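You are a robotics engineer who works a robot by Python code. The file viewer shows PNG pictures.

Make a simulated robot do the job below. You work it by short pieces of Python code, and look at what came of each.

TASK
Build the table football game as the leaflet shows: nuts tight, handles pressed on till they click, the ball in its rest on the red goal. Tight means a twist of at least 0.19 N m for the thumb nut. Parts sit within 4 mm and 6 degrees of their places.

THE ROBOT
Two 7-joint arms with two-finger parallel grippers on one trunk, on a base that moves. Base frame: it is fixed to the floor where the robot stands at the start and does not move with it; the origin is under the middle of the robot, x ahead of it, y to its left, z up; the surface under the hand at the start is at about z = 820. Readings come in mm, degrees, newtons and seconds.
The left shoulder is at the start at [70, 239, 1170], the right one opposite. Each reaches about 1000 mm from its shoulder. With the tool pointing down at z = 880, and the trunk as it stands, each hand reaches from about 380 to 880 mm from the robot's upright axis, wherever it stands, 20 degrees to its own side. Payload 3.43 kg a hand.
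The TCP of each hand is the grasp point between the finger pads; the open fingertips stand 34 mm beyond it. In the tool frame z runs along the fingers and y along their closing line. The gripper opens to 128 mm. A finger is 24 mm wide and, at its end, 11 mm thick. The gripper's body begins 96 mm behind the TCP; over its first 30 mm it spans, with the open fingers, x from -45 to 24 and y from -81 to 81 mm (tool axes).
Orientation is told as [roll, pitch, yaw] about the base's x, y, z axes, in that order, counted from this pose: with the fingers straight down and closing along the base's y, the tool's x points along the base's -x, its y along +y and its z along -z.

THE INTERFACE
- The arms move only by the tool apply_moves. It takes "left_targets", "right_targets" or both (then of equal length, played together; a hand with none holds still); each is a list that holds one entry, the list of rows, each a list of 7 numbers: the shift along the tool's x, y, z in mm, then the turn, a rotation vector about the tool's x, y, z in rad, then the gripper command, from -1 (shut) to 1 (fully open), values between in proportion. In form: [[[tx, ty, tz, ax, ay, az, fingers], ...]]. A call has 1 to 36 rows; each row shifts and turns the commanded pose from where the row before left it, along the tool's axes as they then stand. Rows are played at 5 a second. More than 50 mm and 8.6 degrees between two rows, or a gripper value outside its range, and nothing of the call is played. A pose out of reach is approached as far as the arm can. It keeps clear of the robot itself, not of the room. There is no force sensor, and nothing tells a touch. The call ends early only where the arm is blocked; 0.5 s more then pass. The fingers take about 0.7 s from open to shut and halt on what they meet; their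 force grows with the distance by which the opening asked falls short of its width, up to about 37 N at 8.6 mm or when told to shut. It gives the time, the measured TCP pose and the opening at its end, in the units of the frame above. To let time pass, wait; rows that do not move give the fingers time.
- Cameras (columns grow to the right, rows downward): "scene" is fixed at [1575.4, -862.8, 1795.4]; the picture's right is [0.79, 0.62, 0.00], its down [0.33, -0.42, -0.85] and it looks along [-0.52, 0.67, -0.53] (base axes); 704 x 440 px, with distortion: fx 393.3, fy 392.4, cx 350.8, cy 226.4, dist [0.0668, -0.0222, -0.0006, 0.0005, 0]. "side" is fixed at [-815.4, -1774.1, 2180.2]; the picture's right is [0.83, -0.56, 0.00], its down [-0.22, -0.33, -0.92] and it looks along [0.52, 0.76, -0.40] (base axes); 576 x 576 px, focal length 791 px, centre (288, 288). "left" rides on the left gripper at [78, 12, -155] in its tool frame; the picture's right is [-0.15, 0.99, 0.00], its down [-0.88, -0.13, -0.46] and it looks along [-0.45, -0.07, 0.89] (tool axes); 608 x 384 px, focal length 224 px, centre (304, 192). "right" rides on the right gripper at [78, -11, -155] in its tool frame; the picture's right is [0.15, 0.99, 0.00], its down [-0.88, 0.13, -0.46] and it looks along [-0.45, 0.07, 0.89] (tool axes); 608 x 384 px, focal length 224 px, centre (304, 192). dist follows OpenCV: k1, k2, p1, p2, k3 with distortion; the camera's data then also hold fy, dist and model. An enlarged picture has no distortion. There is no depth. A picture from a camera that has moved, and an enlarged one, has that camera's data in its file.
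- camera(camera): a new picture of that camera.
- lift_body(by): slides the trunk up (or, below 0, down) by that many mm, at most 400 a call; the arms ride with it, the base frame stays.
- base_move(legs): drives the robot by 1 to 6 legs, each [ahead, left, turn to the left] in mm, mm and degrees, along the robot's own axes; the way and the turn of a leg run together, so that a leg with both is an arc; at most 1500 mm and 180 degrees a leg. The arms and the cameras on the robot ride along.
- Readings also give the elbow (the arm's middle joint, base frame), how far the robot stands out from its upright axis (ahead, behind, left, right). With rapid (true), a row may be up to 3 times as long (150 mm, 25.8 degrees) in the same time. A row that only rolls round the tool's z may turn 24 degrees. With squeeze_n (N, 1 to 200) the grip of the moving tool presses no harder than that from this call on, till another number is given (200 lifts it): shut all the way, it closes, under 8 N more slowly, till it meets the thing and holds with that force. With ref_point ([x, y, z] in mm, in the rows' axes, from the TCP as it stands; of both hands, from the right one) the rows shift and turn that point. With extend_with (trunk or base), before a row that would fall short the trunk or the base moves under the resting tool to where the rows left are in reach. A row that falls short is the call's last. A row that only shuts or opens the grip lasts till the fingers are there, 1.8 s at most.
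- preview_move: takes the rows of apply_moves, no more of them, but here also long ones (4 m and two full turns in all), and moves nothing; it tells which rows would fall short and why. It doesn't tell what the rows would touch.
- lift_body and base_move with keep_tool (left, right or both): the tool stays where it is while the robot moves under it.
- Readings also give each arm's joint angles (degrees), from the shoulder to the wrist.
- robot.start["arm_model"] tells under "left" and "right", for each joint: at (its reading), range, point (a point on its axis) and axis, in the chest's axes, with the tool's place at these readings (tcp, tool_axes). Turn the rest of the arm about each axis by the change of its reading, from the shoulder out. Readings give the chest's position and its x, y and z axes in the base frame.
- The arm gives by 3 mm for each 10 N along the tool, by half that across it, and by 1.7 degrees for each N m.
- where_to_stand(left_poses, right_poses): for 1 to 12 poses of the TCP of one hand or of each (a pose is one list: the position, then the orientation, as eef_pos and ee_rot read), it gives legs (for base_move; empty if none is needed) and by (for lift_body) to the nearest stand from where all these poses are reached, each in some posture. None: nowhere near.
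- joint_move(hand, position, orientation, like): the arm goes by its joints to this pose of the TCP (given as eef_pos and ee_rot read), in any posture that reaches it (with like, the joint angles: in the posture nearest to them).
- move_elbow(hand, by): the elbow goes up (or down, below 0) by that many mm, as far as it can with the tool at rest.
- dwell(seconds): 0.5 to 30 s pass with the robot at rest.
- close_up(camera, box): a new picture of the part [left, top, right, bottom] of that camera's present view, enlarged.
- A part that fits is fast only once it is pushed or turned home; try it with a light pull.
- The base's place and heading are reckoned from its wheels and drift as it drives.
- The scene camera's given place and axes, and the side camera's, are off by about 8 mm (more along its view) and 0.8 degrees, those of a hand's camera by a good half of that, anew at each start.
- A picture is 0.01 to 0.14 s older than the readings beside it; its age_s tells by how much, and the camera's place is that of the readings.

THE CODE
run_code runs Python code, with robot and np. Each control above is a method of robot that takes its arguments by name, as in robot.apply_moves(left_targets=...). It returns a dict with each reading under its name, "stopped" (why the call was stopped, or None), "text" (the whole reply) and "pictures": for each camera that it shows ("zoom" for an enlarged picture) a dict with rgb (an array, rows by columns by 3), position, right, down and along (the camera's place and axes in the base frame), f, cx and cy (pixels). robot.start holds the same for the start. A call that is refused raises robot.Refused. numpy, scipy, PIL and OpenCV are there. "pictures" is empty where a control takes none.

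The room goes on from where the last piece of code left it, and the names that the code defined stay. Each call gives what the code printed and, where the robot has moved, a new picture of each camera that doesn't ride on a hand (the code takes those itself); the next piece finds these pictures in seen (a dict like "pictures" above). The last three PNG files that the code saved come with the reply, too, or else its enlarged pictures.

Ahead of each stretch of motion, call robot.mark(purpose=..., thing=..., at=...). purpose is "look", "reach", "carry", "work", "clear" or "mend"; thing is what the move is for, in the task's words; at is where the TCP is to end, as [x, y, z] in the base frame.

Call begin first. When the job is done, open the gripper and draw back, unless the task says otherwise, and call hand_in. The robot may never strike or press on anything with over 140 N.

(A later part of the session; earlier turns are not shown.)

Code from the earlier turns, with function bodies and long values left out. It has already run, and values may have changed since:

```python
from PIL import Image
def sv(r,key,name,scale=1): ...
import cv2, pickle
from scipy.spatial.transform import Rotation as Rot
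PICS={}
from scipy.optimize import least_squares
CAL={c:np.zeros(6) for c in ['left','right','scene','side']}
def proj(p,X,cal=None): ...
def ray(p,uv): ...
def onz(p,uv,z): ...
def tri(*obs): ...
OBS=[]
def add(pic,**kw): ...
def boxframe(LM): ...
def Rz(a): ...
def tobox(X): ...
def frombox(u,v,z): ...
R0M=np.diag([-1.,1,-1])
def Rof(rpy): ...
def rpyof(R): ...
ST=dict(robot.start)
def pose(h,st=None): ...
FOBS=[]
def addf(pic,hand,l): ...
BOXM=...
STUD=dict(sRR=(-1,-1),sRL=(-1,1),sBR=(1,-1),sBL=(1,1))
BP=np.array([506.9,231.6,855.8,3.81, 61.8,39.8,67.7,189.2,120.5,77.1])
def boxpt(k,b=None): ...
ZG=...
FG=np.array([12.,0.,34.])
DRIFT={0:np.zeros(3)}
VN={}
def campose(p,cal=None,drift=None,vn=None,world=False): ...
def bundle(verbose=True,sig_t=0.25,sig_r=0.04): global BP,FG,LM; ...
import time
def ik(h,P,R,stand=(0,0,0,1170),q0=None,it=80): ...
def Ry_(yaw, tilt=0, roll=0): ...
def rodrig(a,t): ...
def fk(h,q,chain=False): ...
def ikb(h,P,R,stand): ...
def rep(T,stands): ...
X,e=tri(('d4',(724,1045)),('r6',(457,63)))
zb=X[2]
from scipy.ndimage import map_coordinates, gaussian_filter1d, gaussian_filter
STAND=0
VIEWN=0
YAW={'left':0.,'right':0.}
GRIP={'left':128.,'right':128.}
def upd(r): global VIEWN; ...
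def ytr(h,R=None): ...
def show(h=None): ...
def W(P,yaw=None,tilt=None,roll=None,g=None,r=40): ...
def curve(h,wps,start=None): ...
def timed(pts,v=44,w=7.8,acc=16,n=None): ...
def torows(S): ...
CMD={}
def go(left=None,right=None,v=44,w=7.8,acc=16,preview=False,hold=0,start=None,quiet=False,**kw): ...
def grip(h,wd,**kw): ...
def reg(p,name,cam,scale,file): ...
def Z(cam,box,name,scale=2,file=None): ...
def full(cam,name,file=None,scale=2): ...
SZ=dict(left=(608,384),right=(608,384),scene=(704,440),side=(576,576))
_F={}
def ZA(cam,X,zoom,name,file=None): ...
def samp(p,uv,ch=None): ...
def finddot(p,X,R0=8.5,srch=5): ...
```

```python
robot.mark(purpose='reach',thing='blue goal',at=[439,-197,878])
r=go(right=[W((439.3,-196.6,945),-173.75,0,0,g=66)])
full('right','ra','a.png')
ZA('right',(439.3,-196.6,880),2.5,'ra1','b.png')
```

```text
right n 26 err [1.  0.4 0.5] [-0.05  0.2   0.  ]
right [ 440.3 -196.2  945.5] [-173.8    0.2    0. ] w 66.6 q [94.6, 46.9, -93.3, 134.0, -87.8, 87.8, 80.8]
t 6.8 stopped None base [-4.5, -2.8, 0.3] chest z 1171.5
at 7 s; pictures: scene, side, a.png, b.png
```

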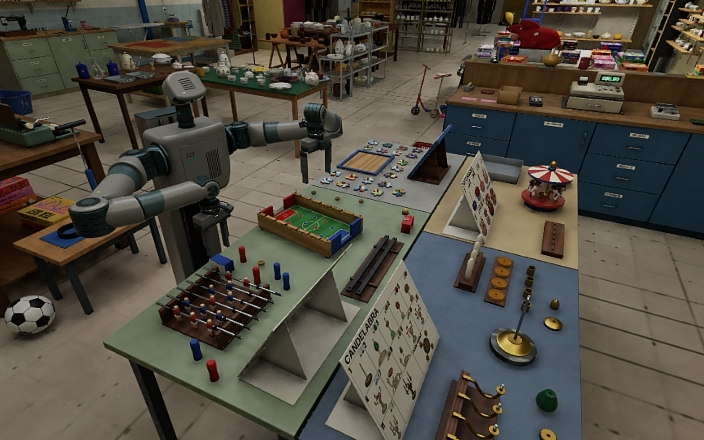

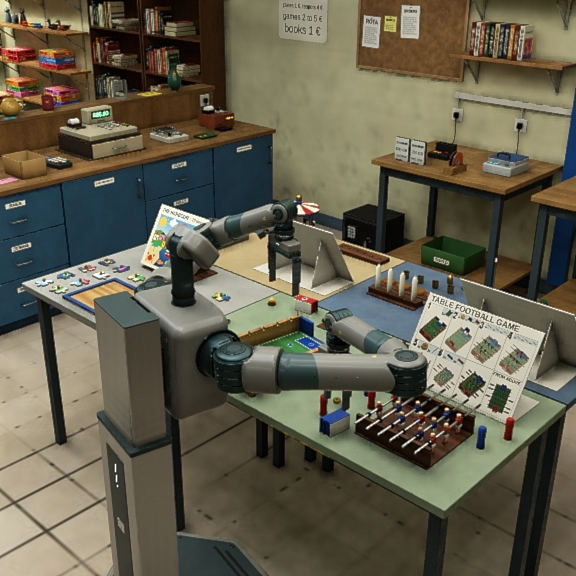

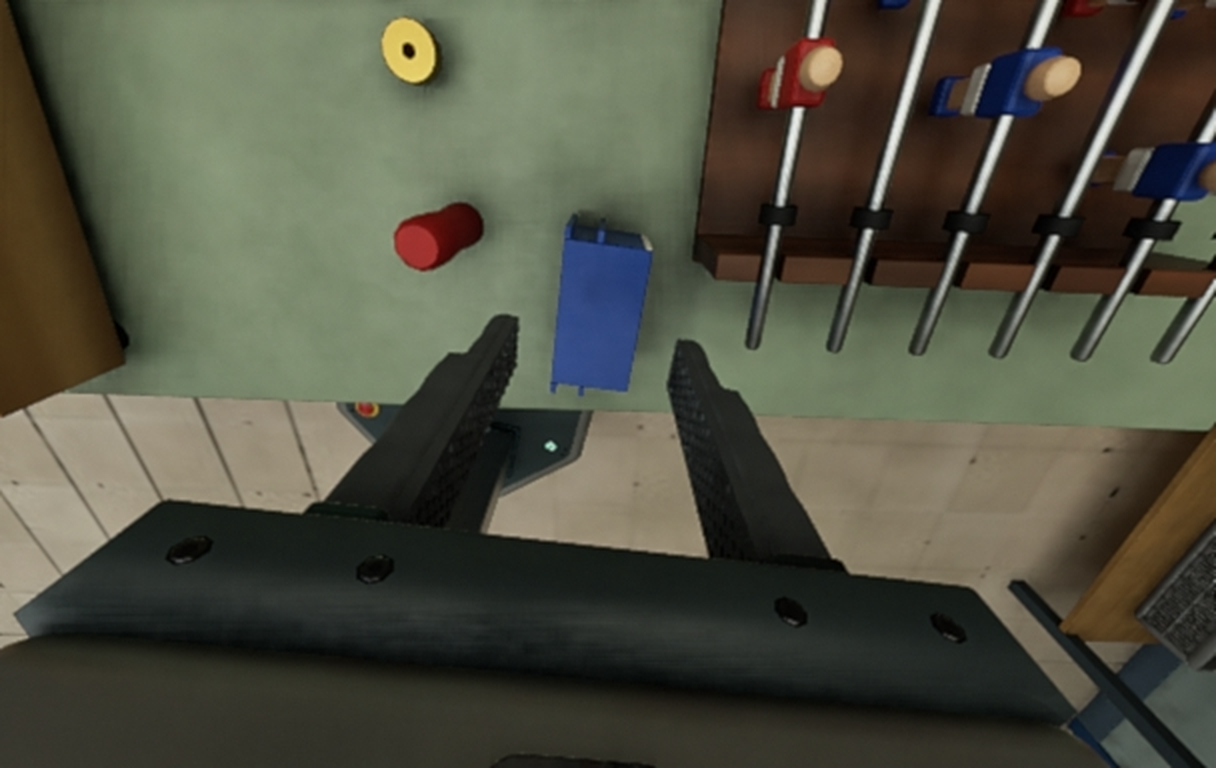

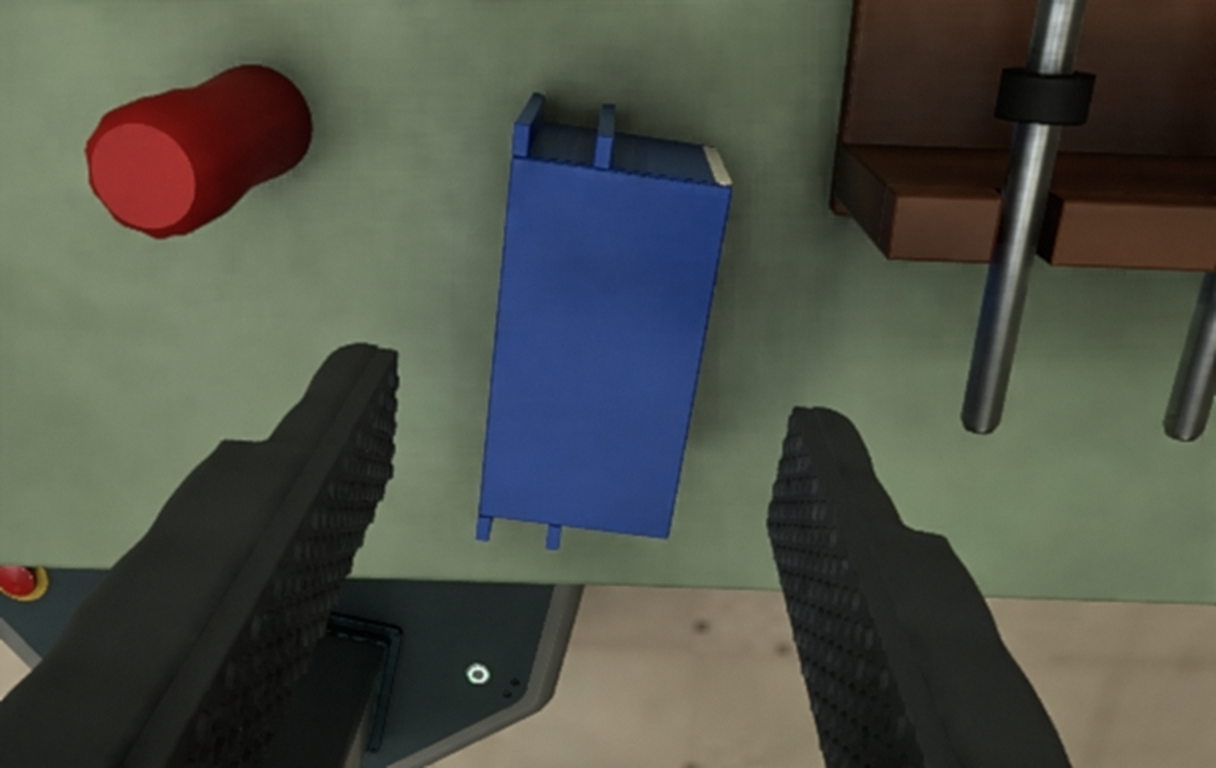

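```python
ZA('right',(500,-90,850),3,'ra2','a.png')
ZA('right',(490,-400,882),2.2,'ra3','b.png')
Z('side',[400,335,460,395],'d5',2,'c.png')
```

```text
at 7 s; pictures: a.png, b.png, c.png
```

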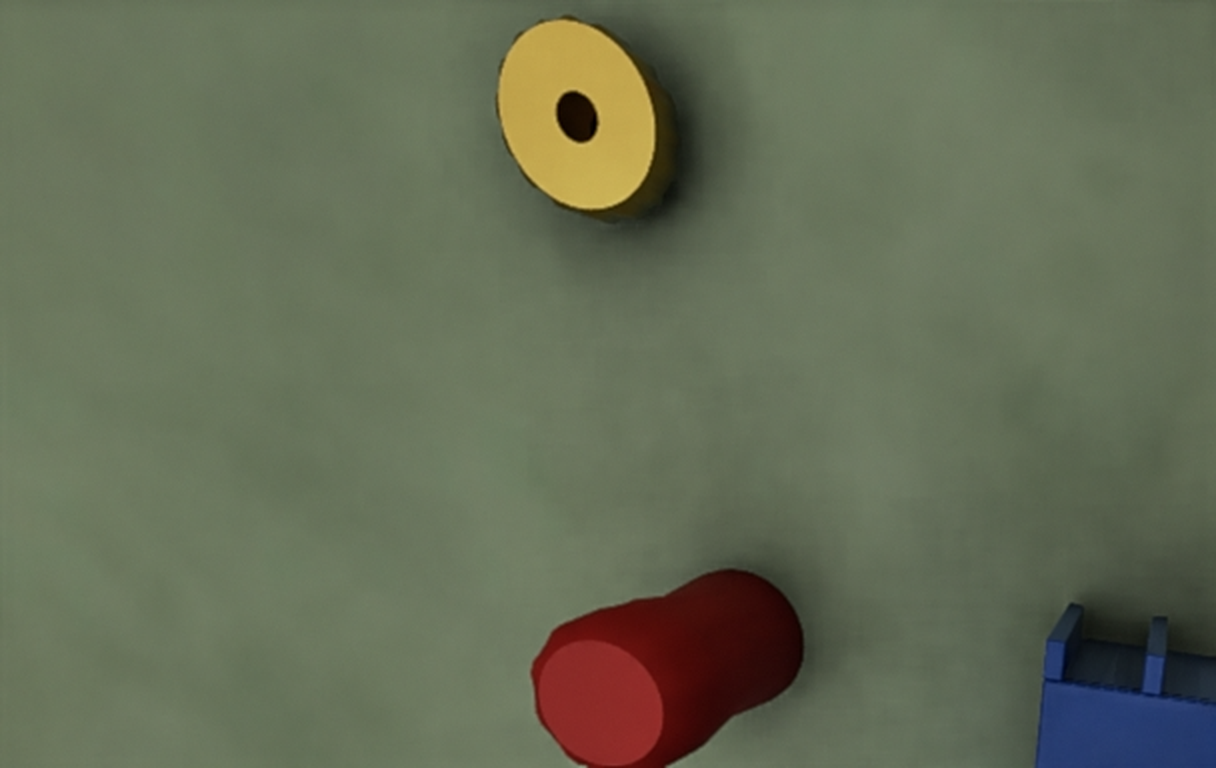

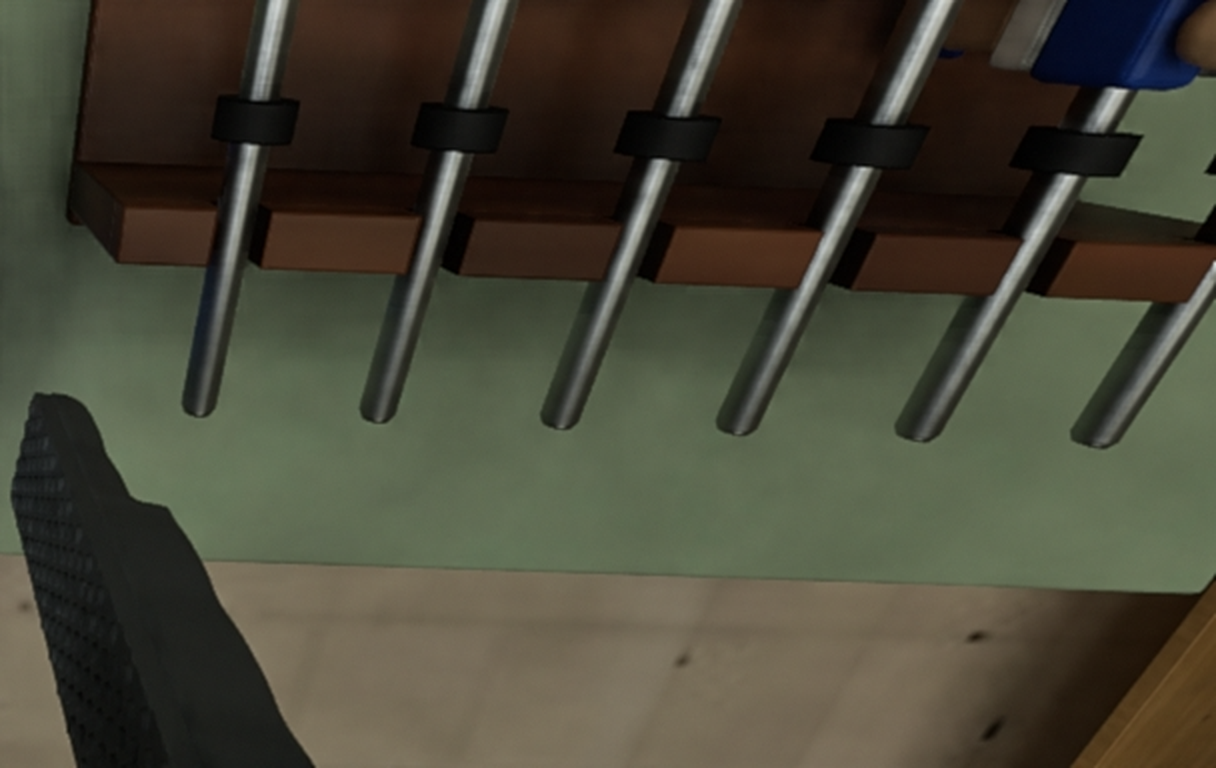

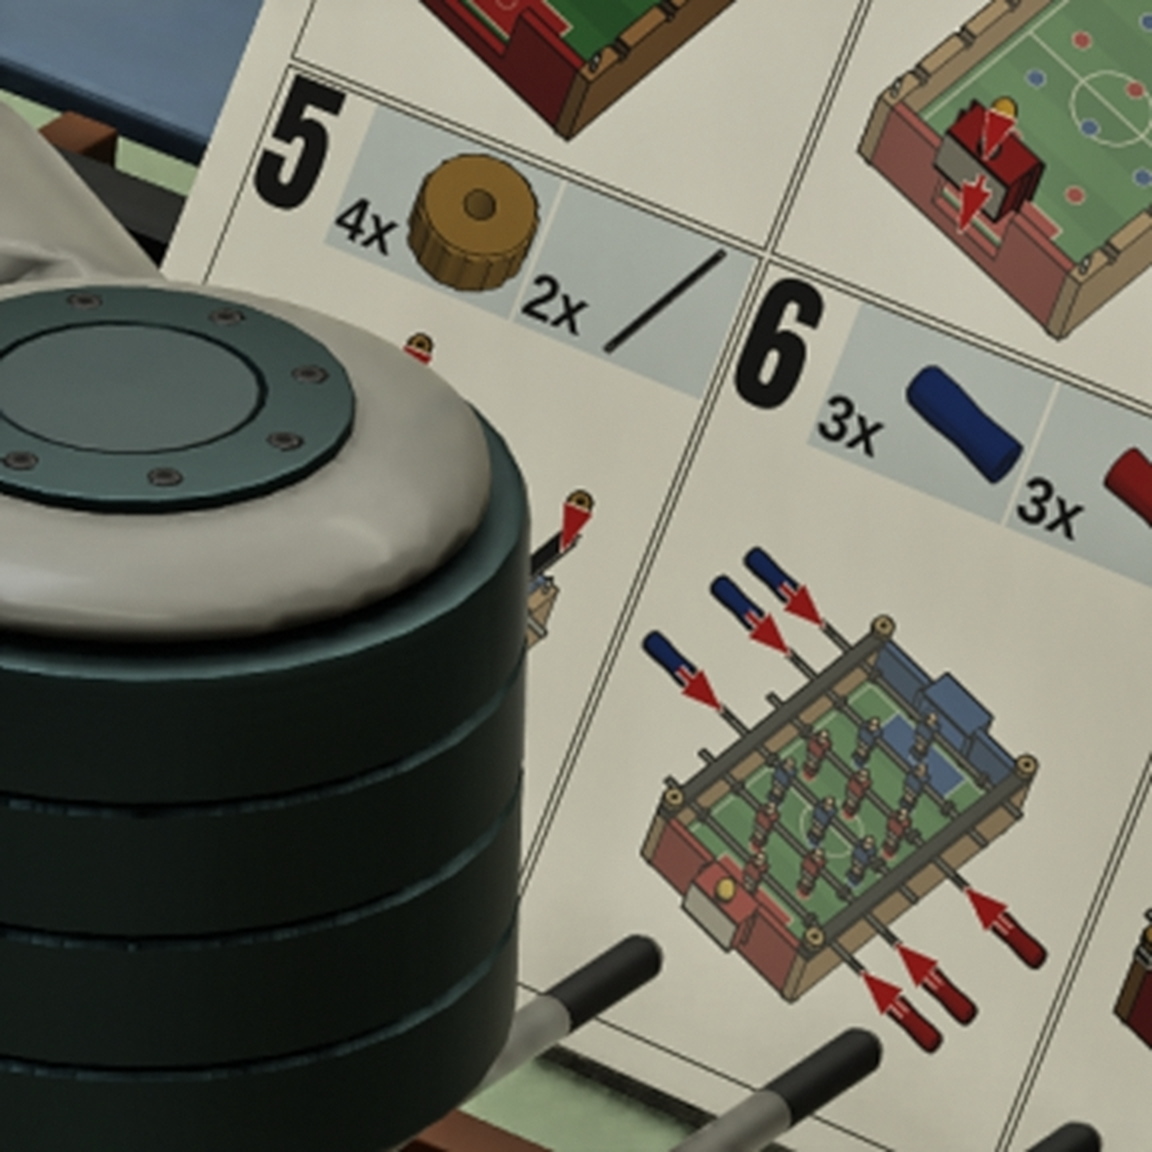

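```python
# drop the doubtful picks
OBS=[o for o in OBS if not(o[0]=='d2' and o[1]=='bg_bl') and not(o[0]=='d1' and o[1]=='sBL')]
add('ra2',nut0=(577,116),hR1=(600,703))
add('ra1',bg_br=(731,186),bg_bl=(668,538),bg_f1=(553,548),bg_f2=(483,540),bg_f3=(603,135))
add('r1',bg_f1=(537,166),bg_f2=(610,169),bg_f3=(536,592))
add('ra3',e0=(199,408),e1=(378,415),e2=(561,421),e3=(737,427),e4=(917,433),e5=(1095,439),rk1=(119,262))
add('r1',rk1=(300,543))
addf('ra1','right',[(1,-1,(398,351)),(1,1,(794,407))])
ZG[2]=['bg_bl','bg_br','rg_bl','rg_br']
t=time.time(); LM=bundle(); print(time.time()-t)
for k,v in LM.items(): print(k,v)
print(VN)
```

```text
left [1.71 2.18 9.91 0.09 0.11 0.44] sd [0.29 0.44 0.72 0.09 0.07 0.06]
right [ 5.93 -2.83  7.17 -0.01 -0.24 -0.03] sd [0.3  0.35 0.67 0.06 0.05 0.06]
scene [ 0.84 -1.96 -8.21 -0.02  0.64 -0.87] sd [1.88 1.17 1.73 0.04 0.06 0.04]
side [-0.51 -1.04 14.07 -0.65  0.02 -0.41] sd [2.95 2.47 3.76 0.05 0.06 0.08]
box [511.98 233.58 849.     3.66  61.79  39.82  67.69 189.22 120.67  77.66] sd [0.39 0.34 0.69 0.06] fg [11.59  0.7  33.72] rms 0.6029894253083897 fing [-6.05 -1.72 -3.69 -2.46 -5.52  0.22 -4.94  1.24 -0.38  0.13  0.34 -2.48  0.03  0.48  1.31  0.8  -1.98 -2.03 -2.63  1.47  0.27  2.14 -0.93  0.09
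 12.26  0.48  7.57 -1.31]
drift {0: array([0., 0., 0.])}
11.397143840789795
nut0 [534.49 -80.03 836.4 ]
ball [765.2  650.27 838.04]
ring [839.64 527.58 874.75]
h1a [830.13 377.84 848.67]
hR1 [ 460.05 -108.56  890.73]
hR2 [ 606.94 -161.55  890.76]
bg_br [ 480.96 -212.54  870.09]
e0 [ 451.07 -273.34  882.9 ]
e1 [ 459.79 -313.62  882.96]
e2 [ 469.1  -355.23  883.01]
e3 [ 477.94 -395.61  882.85]
e4 [ 487.04 -436.86  882.86]
e5 [ 496.3  -477.6   882.96]
hB1 [646.76 -95.67 890.68]
hB2 [ 716.42 -116.15  890.68]
bg_bl [ 403.3  -221.38  870.14]
nut2 [417.6  540.3  836.36]
nut3 [529.21 597.55 836.33]
hB3 [ 735.26 -500.4   890.69]
hR3 [ 835.79 -514.79  890.7 ]
rg_bl [839.12 484.6  870.35]
rg_br [812.99 559.58 870.14]
bg_f1 [ 394.08 -196.63  870.18]
bg_f2 [ 392.36 -180.72  870.66]
bg_f3 [ 484.25 -186.06  870.83]
rk1 [ 478.58 -242.33  885.75]
{('left', 0): array([-0.09,  0.13,  0.02,  0.  , -0.  , -0.  ]), ('right', 0): array([ 0.05, -0.43, -0.53, -0.  , -0.01,  0.02]), ('right', 1): array([ 0.25,  0.77,  0.45,  0.01, -0.01, -0.03])}
at 7 s; pictures: none, as the robot has not moved
```

```python
for pn in ['rf','r1','ra','ra1','ra2','ra3','lf']:
    p=PICS[pn]; h=p['cam']; campose(p); P,R=pose(h,p['st'])
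    print(pn,p['position'],R.T@(p['position']-P),Rot.from_matrix(R.T@p['_R']).as_euler('xyz',degrees=True))
r=robot.camera(camera='right'); print(r['text']); print(r.keys()); print(r['pictures']['right']['position'])
r=robot.preview_move(right_targets=[[[0,0,0,0,0,0,0]]]); print(r['text'],r.keys())
```

```text
rf [ 417.5 -176.8 1244.9] [  77.57  -10.5  -153.96] [-27.22  -0.    81.61]
r1 [ 417.5 -176.8 1244.9] [  77.57  -10.5  -153.96] [-27.22  -0.    81.61]
ra [ 516.2 -175.4 1101.3] [  77.16  -12.48 -156.07] [-27.03  -0.03  81.69]
ra1 [ 516.2 -175.4 1101.3] [  77.16  -12.48 -156.07] [-27.03  -0.03  81.69]
ra2 [ 516.2 -175.4 1101.3] [  77.16  -12.48 -156.07] [-27.03  -0.03  81.69]
ra3 [ 516.2 -175.4 1101.3] [  77.16  -12.48 -156.07] [-27.03  -0.03  81.69]
lf [ 470.8  259.2 1286.3] [  78.65   12.4  -156.13] [-27.23   0.03  98.39]
taken
dict_keys(['stopped', 'text', 'taken', 'pictures'])
[ 516.2 -175.4 1101.3]
every row is in reach dict_keys(['stopped', 'text', 'every row is in reach', 'pictures'])
at 7 s; pictures: scene, side
```

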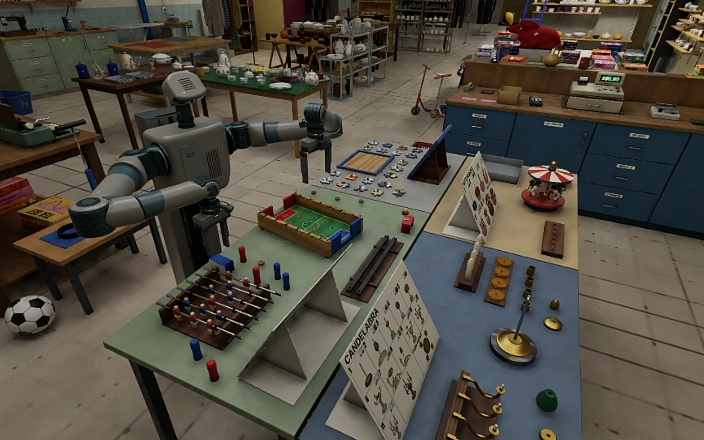

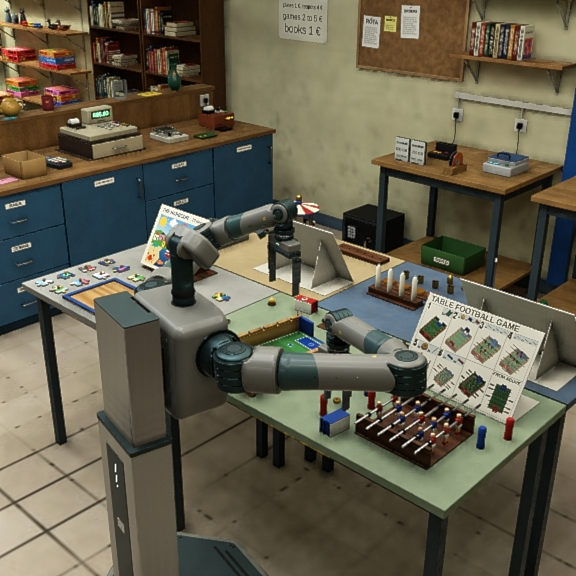

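```python
MN={'right':(np.array([78,-11.5,-155.]),Rot.from_euler('xyz',[-27.15,0,81.6],degrees=True).as_matrix()),'left':(np.array([78,11.5,-155.]),Rot.from_euler('xyz',[-27.15,0,98.4],degrees=True).as_matrix())}
def rawR(p):
    if '_R' not in p:
        R=np.array([p['right'],p['down'],p['along']],float).T; u,_,vt=np.linalg.svd(R); p['_R']=u@vt
    return p['_R']
def toolraw(p):
    if '_T' not in p:
        h=p['cam']; P,R=pose(h,p['st']); R2=rawR(p)@MN[h][1].T
        Rm=R@Rot.from_rotvec(Rot.from_matrix(R.T@R2).as_rotvec()/2).as_matrix()
        p['_T']=((P+np.array(p['position'])-R2@MN[h][0])/2,Rm)
    return p['_T']
def toolof(p,vn=None):
    if isinstance(p,str): p=PICS[p]
    P,R=toolraw(p); v=(VN if vn is None else vn).get(p['view'])
    if v is None: return P,R
    return P+v[:3],Rot.from_rotvec(np.radians(v[3:])).as_matrix()@R
def mount(h,cal=None):
    d=(CAL if cal is None else cal)[h]; t,Rm=MN[h]
    return t+Rm@d[:3],Rm@Rot.from_rotvec(np.radians(d[3:])).as_matrix()
def campose(p,cal=None,vn=None,tool=False):
    if p['cam'] in MN:
        t,Rm=mount(p['cam'],cal)
        if tool: return t,Rm
        P,R=toolof(p,vn); return P+R@t,R@Rm
    d=(CAL if cal is None else cal)[p['cam']]; R=rawR(p)
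    return np.array(p['position'],float)+R@d[:3],R@Rot.from_rotvec(np.radians(d[3:])).as_matrix()
def proj(p,X,cal=None,vn=None,tool=False):
    if isinstance(p,str): p=PICS[p]
    C,R=campose(p,cal,vn,tool); q=(np.asarray(X,float)-C)@R
    return np.stack([p['f']*q[...,0]/q[...,2]+p['cx'],p['f']*q[...,1]/q[...,2]+p['cy']],-1)*p['scale']
def ray(p,uv,tool=False):
    if isinstance(p,str): p=PICS[p]
    C,R=campose(p,tool=tool); u,v=np.array(uv,float)/p['scale']
    d=R@np.array([(u-p['cx'])/p['f'],(v-p['cy'])/p['f'],1]); return C,d/np.linalg.norm(d)
def onz(p,uv,z,tool=False):
    C,d=ray(p,uv,tool); return C+d*(z-C[2])/d[2]
def drifted(Wp,d,c): return (Wp-c)@Rz(np.radians(d[2])).T+c+[d[0],d[1],0]
VN={}
def bundle(verbose=True,sig_t=0.45,sig_r=0.08,nfev=20):
    global BP,FG,LM
    cnt={}
    for p,k,uv in OBS: cnt.setdefault(k,set()).add(PICS[p]['view'])
    names=[k for k in cnt if len(cnt[k])>1 and k not in BOXM and k not in STUD]
    X0=[LM[k] if k in LM else tri(*[(p,uv) for p,kk,uv in OBS if kk==k])[0] for k in names]
    cams=list(CAL); idx={k:i for i,k in enumerate(names)}
    ob=[o for o in OBS if o[1] in names or o[1] in BOXM or o[1] in STUD]
    byp={}
    for p,k,uv in ob: byp.setdefault(p,[]).append((k,uv))
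    UV={p:np.array([uv for _,uv in l]) for p,l in byp.items()}
    views=sorted({PICS[p]['view'] for p in byp if PICS[p]['cam'] in MN})
    stands=sorted({PICS[p]['stand'] for p in byp if PICS[p]['cam'] in MN}-{0})
    nv=len(views); ns=len(stands); o1=37; o2=o1+6*nv; o3=o2+3*ns
    def res(x):
        cal={c:x[6*i:6*i+6] for i,c in enumerate(cams)}; b=x[24:34]; fg=x[34:37]; X=x[o3:].reshape(-1,3); out=[]
        V=x[o1:o2].reshape(-1,6); vn=dict(zip(views,V))
        pts={k:boxpt(k,b) for k in list(BOXM)+list(STUD)}
        for p,l in byp.items():
            pp=PICS[p]; Wp=np.array([pts[k] if k in pts else X[idx[k]] for k,_ in l])
            if pp['cam'] in MN and pp['stand']: Wp=drifted(Wp,x[o2+3*stands.index(pp['stand']):][:3],b[:3])
            out.append(((proj(pp,Wp,cal,vn)-UV[p])/pp.get('sig',1.0)).ravel())
        for p,h,sx,sy,uv in FOBS:
            pp=PICS[p]; w=pp['st'][h+'_grip_width']; q=np.array([sx*fg[0],sy*(w/2+fg[1]),fg[2]])
            if pp['cam']==h: out.append((proj(pp,q,cal,tool=True)-uv)/1.8)
            else:
                P,R=pose(h,pp['st']); out.append((proj(pp,P+R@q,cal)-uv)/3.0)
        for c in cams:
            s=(3.5,0.45/1.7) if c in MN else (8/1.3,0.8/1.7)
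            out+=[cal[c][:3]/s[0],cal[c][3:]/s[1]]
        out+=[(fg-[12,0,34])/[0.7,0.7,0.5],(V[:,:3]/sig_t).ravel(),(V[:,3:]/sig_r).ravel()]
        for g in ZG:
            z=np.array([X[idx[k],2] for k in g if k in idx])
            if len(z)>1: out.append((z-z.mean())/0.2)
        return np.concatenate(out)
    x0=np.concatenate([CAL[c] for c in cams]+[BP,FG]+[VN.get(v,np.zeros(6)) for v in views]+[DRIFT.get(s,np.zeros(3)) for s in stands]+X0)
    s=least_squares(res,x0,loss='soft_l1',f_scale=2,x_scale='jac',max_nfev=nfev,ftol=1e-5)
    for i,c in enumerate(cams): CAL[c]=s.x[6*i:6*i+6]
    BP=s.x[24:34]; FG=s.x[34:37]
    for i,v in enumerate(views): VN[v]=s.x[o1+6*i:o1+6*i+6]
    for i,v in enumerate(stands): DRIFT[v]=s.x[o2+3*i:o2+3*i+3]
    X=s.x[o3:].reshape(-1,3); LM={k:X[idx[k]] for k in names}
    r=res(s.x); n=sum(len(l) for l in byp.values())
    if verbose:
        cov=np.linalg.pinv(s.jac.T@s.jac); sd=np.sqrt(np.diag(cov))
        for i,c in enumerate(cams): print(c,CAL[c],'sd',sd[6*i:6*i+6])
        print('box',BP,'sd',sd[24:28],'fg',FG,'rms',r[:2*n].std(),'fing',r[2*n:2*n+2*len(FOBS)]*1.8)
        print('drift',DRIFT); print({v:VN[v] for v in views})
        for (p,k),e in zip([(p,k) for p,l in byp.items() for k,_ in l],r[:2*n].reshape(-1,2)):
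            if np.linalg.norm(e)>2.5: print('bad',p,k,e)
    return LM
t=time.time(); LM=bundle(); print(time.time()-t)
for k,v in LM.items(): print(k,v)
for uv in [(513,156),(731,186),(668,538),(480,515)]: print(onz('ra1',uv,LM['bg_bl'][2]))
print(toolof('ra1')[0])
```

```text
left [2.5  2.27 8.24 0.1  0.15 0.44] sd [0.38 0.48 0.77 0.12 0.09 0.08]
right [ 6.12 -2.52  7.52  0.01 -0.22 -0.02] sd [0.29 0.39 0.74 0.08 0.07 0.07]
scene [  2.45  -1.59 -11.96  -0.01   0.61  -0.88] sd [2.03 1.24 2.01 0.04 0.07 0.04]
side [ 0.47 -0.7   7.88 -0.64 -0.01 -0.42] sd [3.23 2.53 3.89 0.05 0.07 0.09]
box [511.78 234.21 848.31   3.68  61.96  39.92  67.87 189.73 120.94  77.87] sd [0.47 0.45 0.78 0.07] fg [11.68  0.91 33.83] rms 0.5819907599751591 fing [-0.58 -1.69  1.39 -1.93 -1.68  0.09 -1.37  1.59 -1.16 -0.05 -0.22 -1.81  0.21  0.11  1.54  1.32 -0.38 -1.72 -0.62  0.47 -0.22  1.55 -0.86  0.36
  0.65  1.    0.51  0.19]
drift {0: array([0., 0., 0.])}
{('left', 0): array([ 0.33, -0.14, -0.36,  0.  ,  0.  ,  0.02]), ('right', 0): array([-0.25,  0.3 ,  0.64, -0.03, -0.02,  0.01]), ('right', 1): array([-0.3 , -0.3 , -0.15,  0.  , -0.01,  0.05])}
4.309850215911865
nut0 [534.39 -80.28 835.6 ]
ball [765.48 652.15 837.33]
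ring [840.17 529.16 874.11]
h1a [830.71 379.01 847.96]
hR1 [ 459.87 -108.91  890.09]
hR2 [ 607.2  -161.88  890.11]
bg_br [ 480.9  -213.07  869.42]
e0 [ 450.97 -274.06  882.18]
e1 [ 459.75 -314.44  882.23]
e2 [ 469.1  -356.17  882.28]
e3 [ 477.99 -396.66  882.12]
e4 [ 487.15 -438.04  882.14]
e5 [ 496.46 -478.92  882.24]
hB1 [647.07 -95.79 890.04]
hB2 [ 716.94 -116.28  890.03]
bg_bl [ 403.05 -221.98  869.47]
nut2 [416.89 541.92 835.56]
nut3 [528.82 599.36 835.54]
hB3 [ 736.03 -501.55  890.05]
hR3 [ 836.85 -515.92  890.05]
rg_bl [839.67 486.07 869.69]
rg_br [813.42 561.24 869.47]
bg_f1 [ 393.75 -197.2   869.31]
bg_f2 [ 392.02 -181.24  869.79]
bg_f3 [ 484.17 -186.52  870.29]
rk1 [ 478.54 -242.91  885.13]
[ 475.94 -170.48  869.47]
[ 481.11 -212.8   869.47]
[ 402.97 -221.93  869.47]
[ 397.93 -179.48  869.47]
[ 439.66 -195.92  945.8 ]
at 7 s; pictures: none, as the robot has not moved
```

```python
BEL={h:np.concatenate([pose(h)[0],ytr(h)]) for h in YAW}
def setbel(h,pic):
    P,R=toolof(pic); BEL[h]=np.concatenate([P,ytr(h,R)])
_go=go
def go(left=None,right=None,preview=False,**kw):
    st={h:np.concatenate([BEL[h],[GRIP[h]]]) for h in BEL}
    r=_go(left,right,preview=preview,start=st,**kw)
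    if not preview:
        for h,wp in (('left',left),('right',right)):
            if wp: BEL[h]=CMD[h][:6].copy() if not r['stopped'] else np.concatenate([pose(h)[0],ytr(h)])
    return r
setbel('right','ra1'); setbel('left','l1'); print(BEL)
r=go(right=[W((439.5,-196.2,878),-173.4,0,0)],v=30)
r=grip('right',0)
ZA('right',(439.5,-196.2,860),2.5,'rb1','a.png')
```

```text
{'left': array([ 549.01,  247.14, 1130.15,    0.02,   -0.16,    0.01]), 'right': array([ 439.66, -195.92,  945.8 , -173.79,    0.13,   -0.03])}
right n 5 err [-0.2 -2.1 -0.5] [ 0.1 -0.1 -0.4]
right [ 439.3 -198.3  877.5] [-173.3   -0.1   -0.4] w 66.6 q [86.8, 47.2, -96.8, 133.7, -98.2, 84.6, 80.3]
t 8.2 stopped None base [-4.5, -2.8, 0.3] chest z 1171.5
right [ 439.3 -198.4  877.4] [-173.3   -0.3    0. ] w 42.4 q [86.8, 47.1, -96.8, 133.8, -98.4, 84.9, 80.6]
t 9.2 stopped None base [-4.5, -2.8, 0.3] chest z 1171.5
at 9 s; pictures: scene, side, a.png
```

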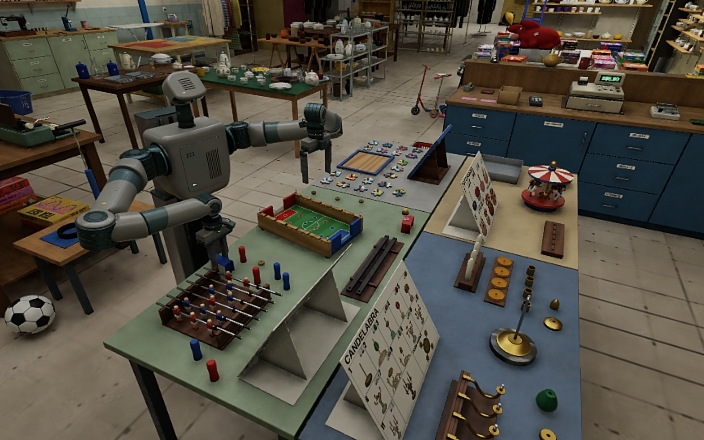

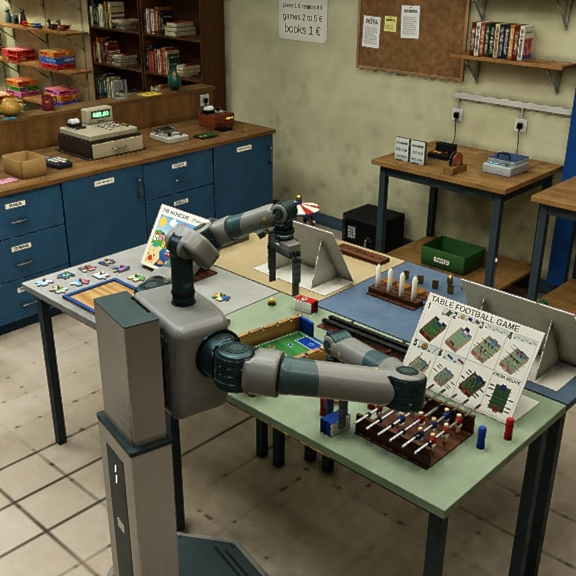

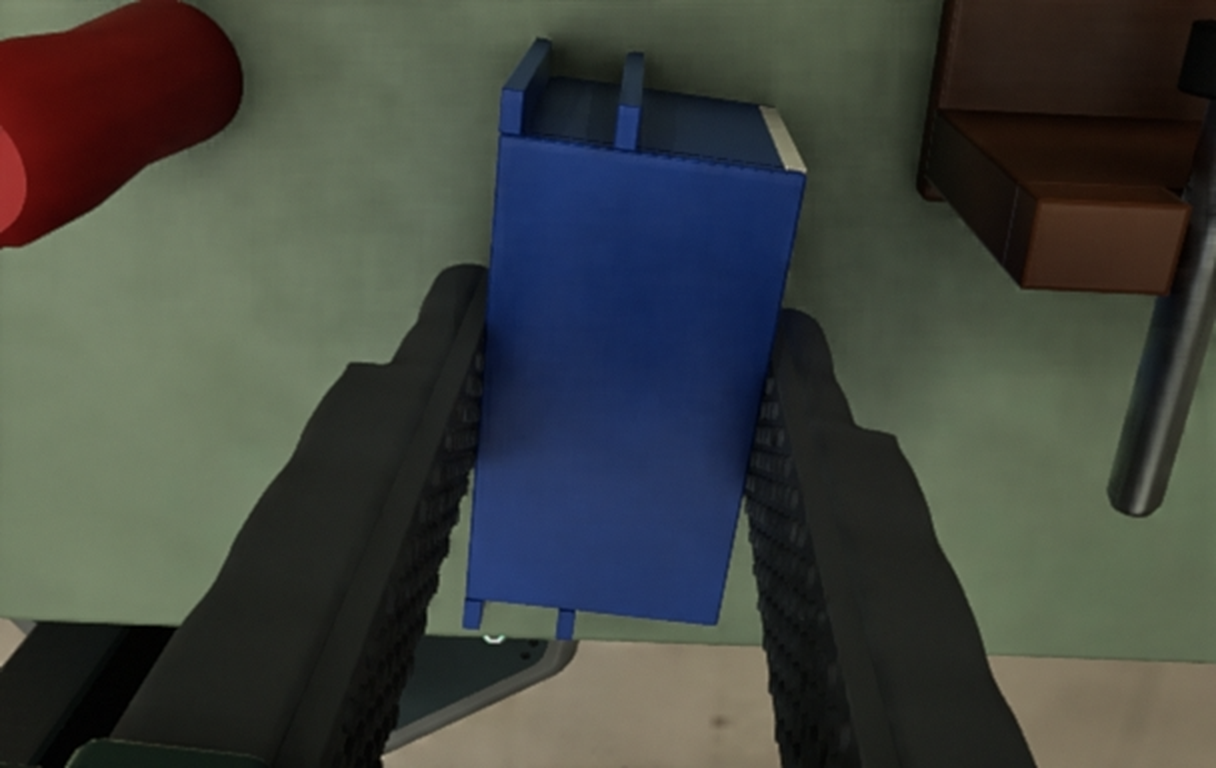

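```python
P,R=toolof('rb1'); print(P,ytr('right',R)); zr=P[2]-869.5
for uv in [(499,134),(806,173),(718,624),(468,599),(502,89),(523,92),(619,104),(640,107),(464,627),(479,629),(556,637),(572,639)]: print(uv,onz('rb1',uv,zr,True))
for uv in [(537,38),(552,41),(627,52),(644,54)]: print('bot',uv,onz('rb1',uv,zr+48.5,True))
print(onz('rb1',(1023,288),LM['rk1'][2])-LM['rk1'])
BC=BP[:3].copy(); BA=np.radians(BP[3])
TA={'bgplace':('right',frombox(208,0,905),Ry_(-86.3)),'rgpick':('left',(846,530,878),Ry_(109)),'ball':('left',(766,652,865),Ry_(90)),'rgplace':('left',frombox(-208,0,905),Ry_(93.7)),'rgplaceHi':('left',frombox(-208,0,975),Ry_(93.7))}
rep(TA,[(30,250,0,1280),(40,240,-3,1290),(45,250,-5,1300),(35,260,0,1280)])
```

```text
[ 438.68 -198.56  877.21] [-173.33   -0.3     0.05]
(499, 134) [ 40.95 -22.16   7.71]
(806, 173) [41.81 20.65  7.71]
(718, 624) [-36.5   21.7    7.71]
(468, 599) [-37.59 -21.01   7.71]
(502, 89) [ 47.01 -22.25   7.71]
(523, 92) [ 47.03 -19.41   7.71]
(619, 104) [47.34 -6.37  7.71]
(640, 107) [47.36 -3.5   7.71]
(464, 627) [-43.55 -21.29   7.71]
(479, 629) [-43.59 -18.71   7.71]
(556, 637) [-43.34  -5.45   7.71]
(572, 639) [-43.36  -2.67   7.71]
bot (537, 38) [ 46.88 -22.26  56.21]
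bot (552, 41) [ 46.76 -19.63  56.21]
bot (627, 52) [46.84 -6.49 56.21]
bot (644, 54) [46.94 -3.51 56.21]
[ 0.22 -0.74  0.  ]
(30, 250, 0, 1280) bgplace m32 j2 9 j4 68 j7 -34 | rgpick m23 j2 14 j4 25 j7 -60 | ball m41 j2 38 j4 57 j7 -71 | rgplace m9 j2 2 j4 135 j7 49 | rgplaceHi m5 j2 1 j4 139 j7 52
(40, 240, -3, 1290) bgplace m26 j2 3 j4 65 j7 -34 | rgpick m37 j2 24 j4 39 j7 -53 | ball m42 j2 45 j4 62 j7 -69 | rgplace m6 j2 5 j4 138 j7 53 | rgplaceHi m2 j2 3 j4 142 j7 57
(45, 250, -5, 1300) bgplace m25 j2 2 j4 64 j7 -36 | rgpick m40 j2 28 j4 45 j7 -49 | ball m43 j2 48 j4 66 j7 -66 | rgplace m6 j2 5 j4 138 j7 55 | rgplaceHi m2 j2 3 j4 142 j7 60
(35, 260, 0, 1280) bgplace m33 j2 10 j4 70 j7 -33 | rgpick m28 j2 16 j4 30 j7 -56 | ball m41 j2 39 j4 59 j7 -68 | rgplace m10 j2 1 j4 134 j7 50 | rgplaceHi m6 j2 -1 j4 138 j7 53
at 9 s; pictures: none, as the robot has not moved
```

```python
def rebel():
    for h in BEL: BEL[h]=np.concatenate([pose(h)[0],ytr(h)])
def drive(x,y,hd,**kw):
    global STAND
    x0,y0,h0=ST['robot x, y, heading']; d=Rz(-np.radians(h0))[:2,:2]@np.array([x-x0,y-y0])
    r=robot.base_move(legs=[[float(d[0]),float(d[1]),float(hd-h0)]],**kw)
    for h in YAW: YAW[h]+=hd-h0
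    upd(r); STAND+=1; DRIFT[STAND]=DRIFT[STAND-1].copy(); rebel(); show(); return r
def lift(by,**kw):
    r=upd(robot.lift_body(by=by,**kw)); rebel(); show(); return r
robot.mark(purpose='carry',thing='blue goal',at=[719,247,905])
r=lift(110)
r=drive(35,250,-1.0); print(r['text'])
full('right','rc','a.png'); full('left','lc','b.png')
```

```text
left [ 549.3  246.8 1238.3] [ 0.1 -0.1 -0. ] w 128.1 q [96.0, 43.4, -66.2, 106.6, -76.9, 115.2, -112.9]
right [ 437.2 -198.4  986.6] [-173.3    0.1    0. ] w 42.4 q [87.6, 47.0, -97.7, 133.7, -98.0, 84.3, 80.6]
t 11.0 stopped None base [-4.5, -2.8, 0.3] chest z 1278.9
left [ 599.1  484.4 1239.8] [-1.5 -0.2 -0.1] w 128.1 q [96.1, 43.4, -66.1, 106.6, -76.7, 115.3, -112.8]
right [477.   42.  986.5] [-174.8   -0.1    0. ] w 42.4 q [87.7, 47.0, -97.6, 133.8, -97.9, 84.4, 80.7]
t 13.4 stopped None base [43.4, 252.5, -2.2] chest z 1278.7
time_s: 13.4
left_eef_pos: [599.1, 484.4, 1239.8]
left_ee_rot: [-0.1, 0.2, -1.5]
left_grip_width: 128.1
left_joint angles: [96.1, 43.4, -66.1, 106.6, -76.7, 115.3, -112.8]
left_elbow: [452.7, 749.5, 1328.2]
right_eef_pos: [477.0, 42.0, 986.5]
right_ee_rot: [0.0, 0.1, -174.8]
right_grip_width: 42.4
right_joint angles: [87.7, 47.0, -97.6, 133.8, -97.9, 84.4, 80.7]
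right_elbow: [412.9, -288.2, 1264.1]
trunk travel left (down, up): [-759.0, 181.0]
robot x, y, heading: [43.4, 252.5, -2.2]
stands out: [603.0, 299.0, 596.0, 603.0]
chest position: [46.6, 252.1, 1278.7]
chest axes: [[0.9996, -0.0275, -0.0042], [0.0275, 0.9996, -0.0009], [0.0042, 0.0008, 1.0]]
at 13 s; pictures: scene, side, a.png, b.png
```

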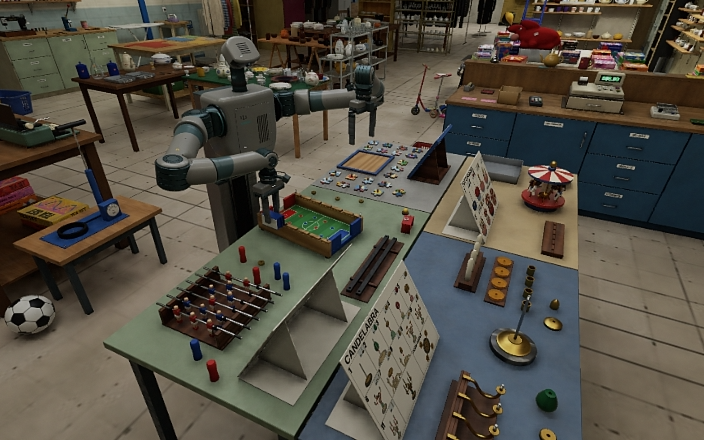

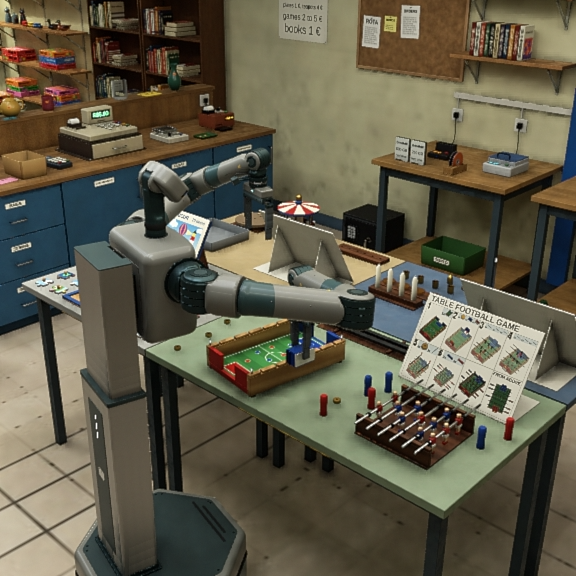

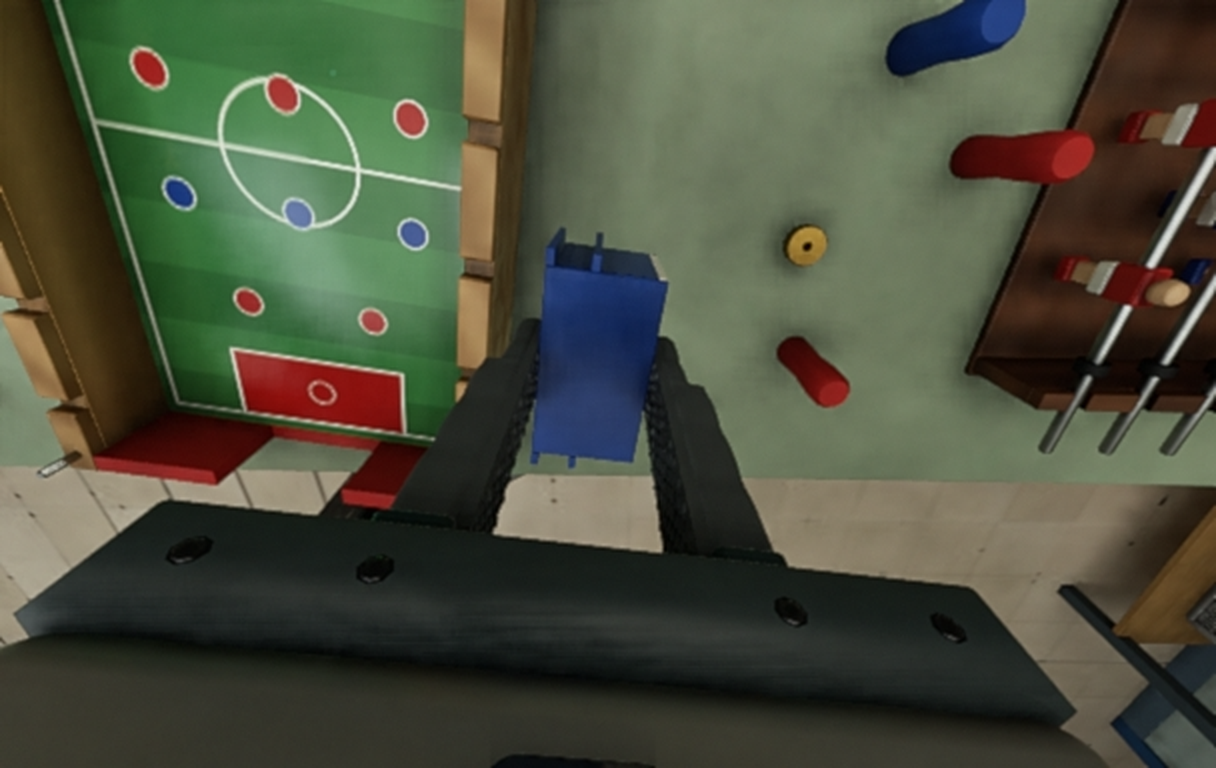

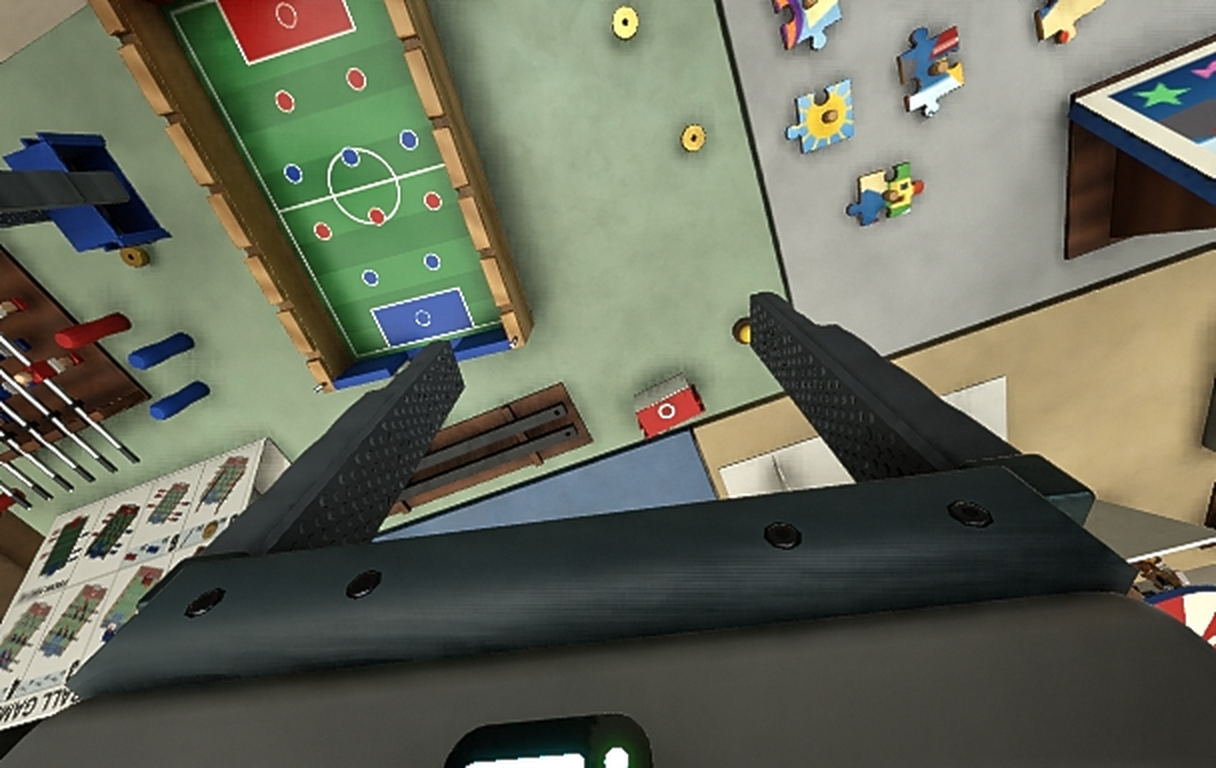

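```python
def cur(X): return drifted(np.array(X,float),DRIFT[STAND],BP[:3])
def box(u,v,z):
    q=BP[:3]+Rz(np.radians(BP[3]))@np.array([u,v,0.]); q[2]=z; return cur(q)
def byaw(): return BP[3]+DRIFT[STAND][2]
def inbox(X):
    q=Rz(np.radians(byaw())).T@(np.array(X)-box(0,0,0)); return q
def seebox(h,srch=4,zoom=3,keep=True):
    f=full(h,'%s_v%d'%(h,VIEWN),None,1); _F[(h,VIEWN)]=f; got=[]; pics=[]
    for k in BOXM:
        X=cur(boxpt(k)); C,R=campose(f)
        if (X-C)@R[:,2]<30: continue
        u,v=proj(f,X)
        if not(6<u<602 and 6<v<270): continue
        use=None
        for n in pics:
            a,b=proj(n,X)
            if 90<a<1126 and 90<b<678: use=n
        if use is None:
            use='%s_v%d_%d'%(h,VIEWN,len(pics)); ZA(h,X,zoom,use); pics.append(use)
        d=finddot(use,X,8.6,srch)
        if d and abs(d[1][2]-8.62)<0.45: got.append((use,k,d[0],d[1]))
    if keep:
        for u,k,uv,_ in got: OBS.append((u,k,uv))
    print(h,'dots',[(k,tuple(np.round(e[:2],1).tolist())) for _,k,_,e in got]); return got
g1=seebox('right',14); g2=seebox('left',14)
ZA('right',cur(LM['nut0']),3,'rc1','a.png')
ZA('left',cur((800,500,860)),2.5,'lc1','b.png')
ZA('left',cur((470,570,835)),2.5,'lc2','c.png')
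```

```text
right dots [('RK', (-1.6, -3.8)), ('RD_L', (-1.7, -4.0)), ('RD_R', (-1.8, -3.8)), ('B3_L', (-1.9, -4.3)), ('B3_C', (-2.0, -4.0)), ('B3_R', (-2.1, -3.8)), ('R3_L', (-2.2, -4.4)), ('R3_C', (-2.2, -4.2)), ('R3_R', (-2.3, -3.9))]
left dots [('RK', (-2.3, -3.3)), ('RD_L', (-2.2, -3.4)), ('RD_R', (-2.4, -3.6)), ('B3_L', (-2.1, -3.5)), ('B3_C', (-2.3, -3.7)), ('B3_R', (-2.4, -4.0)), ('R3_L', (-2.0, -3.7)), ('R3_C', (-2.2, -3.9)), ('R3_R', (-2.3, -4.2)), ('BD_L', (-2.0, -4.0)), ('BD_R', (-2.1, -4.3)), ('BK', (-1.7, -4.4))]
at 13 s; pictures: a.png, b.png, c.png
```

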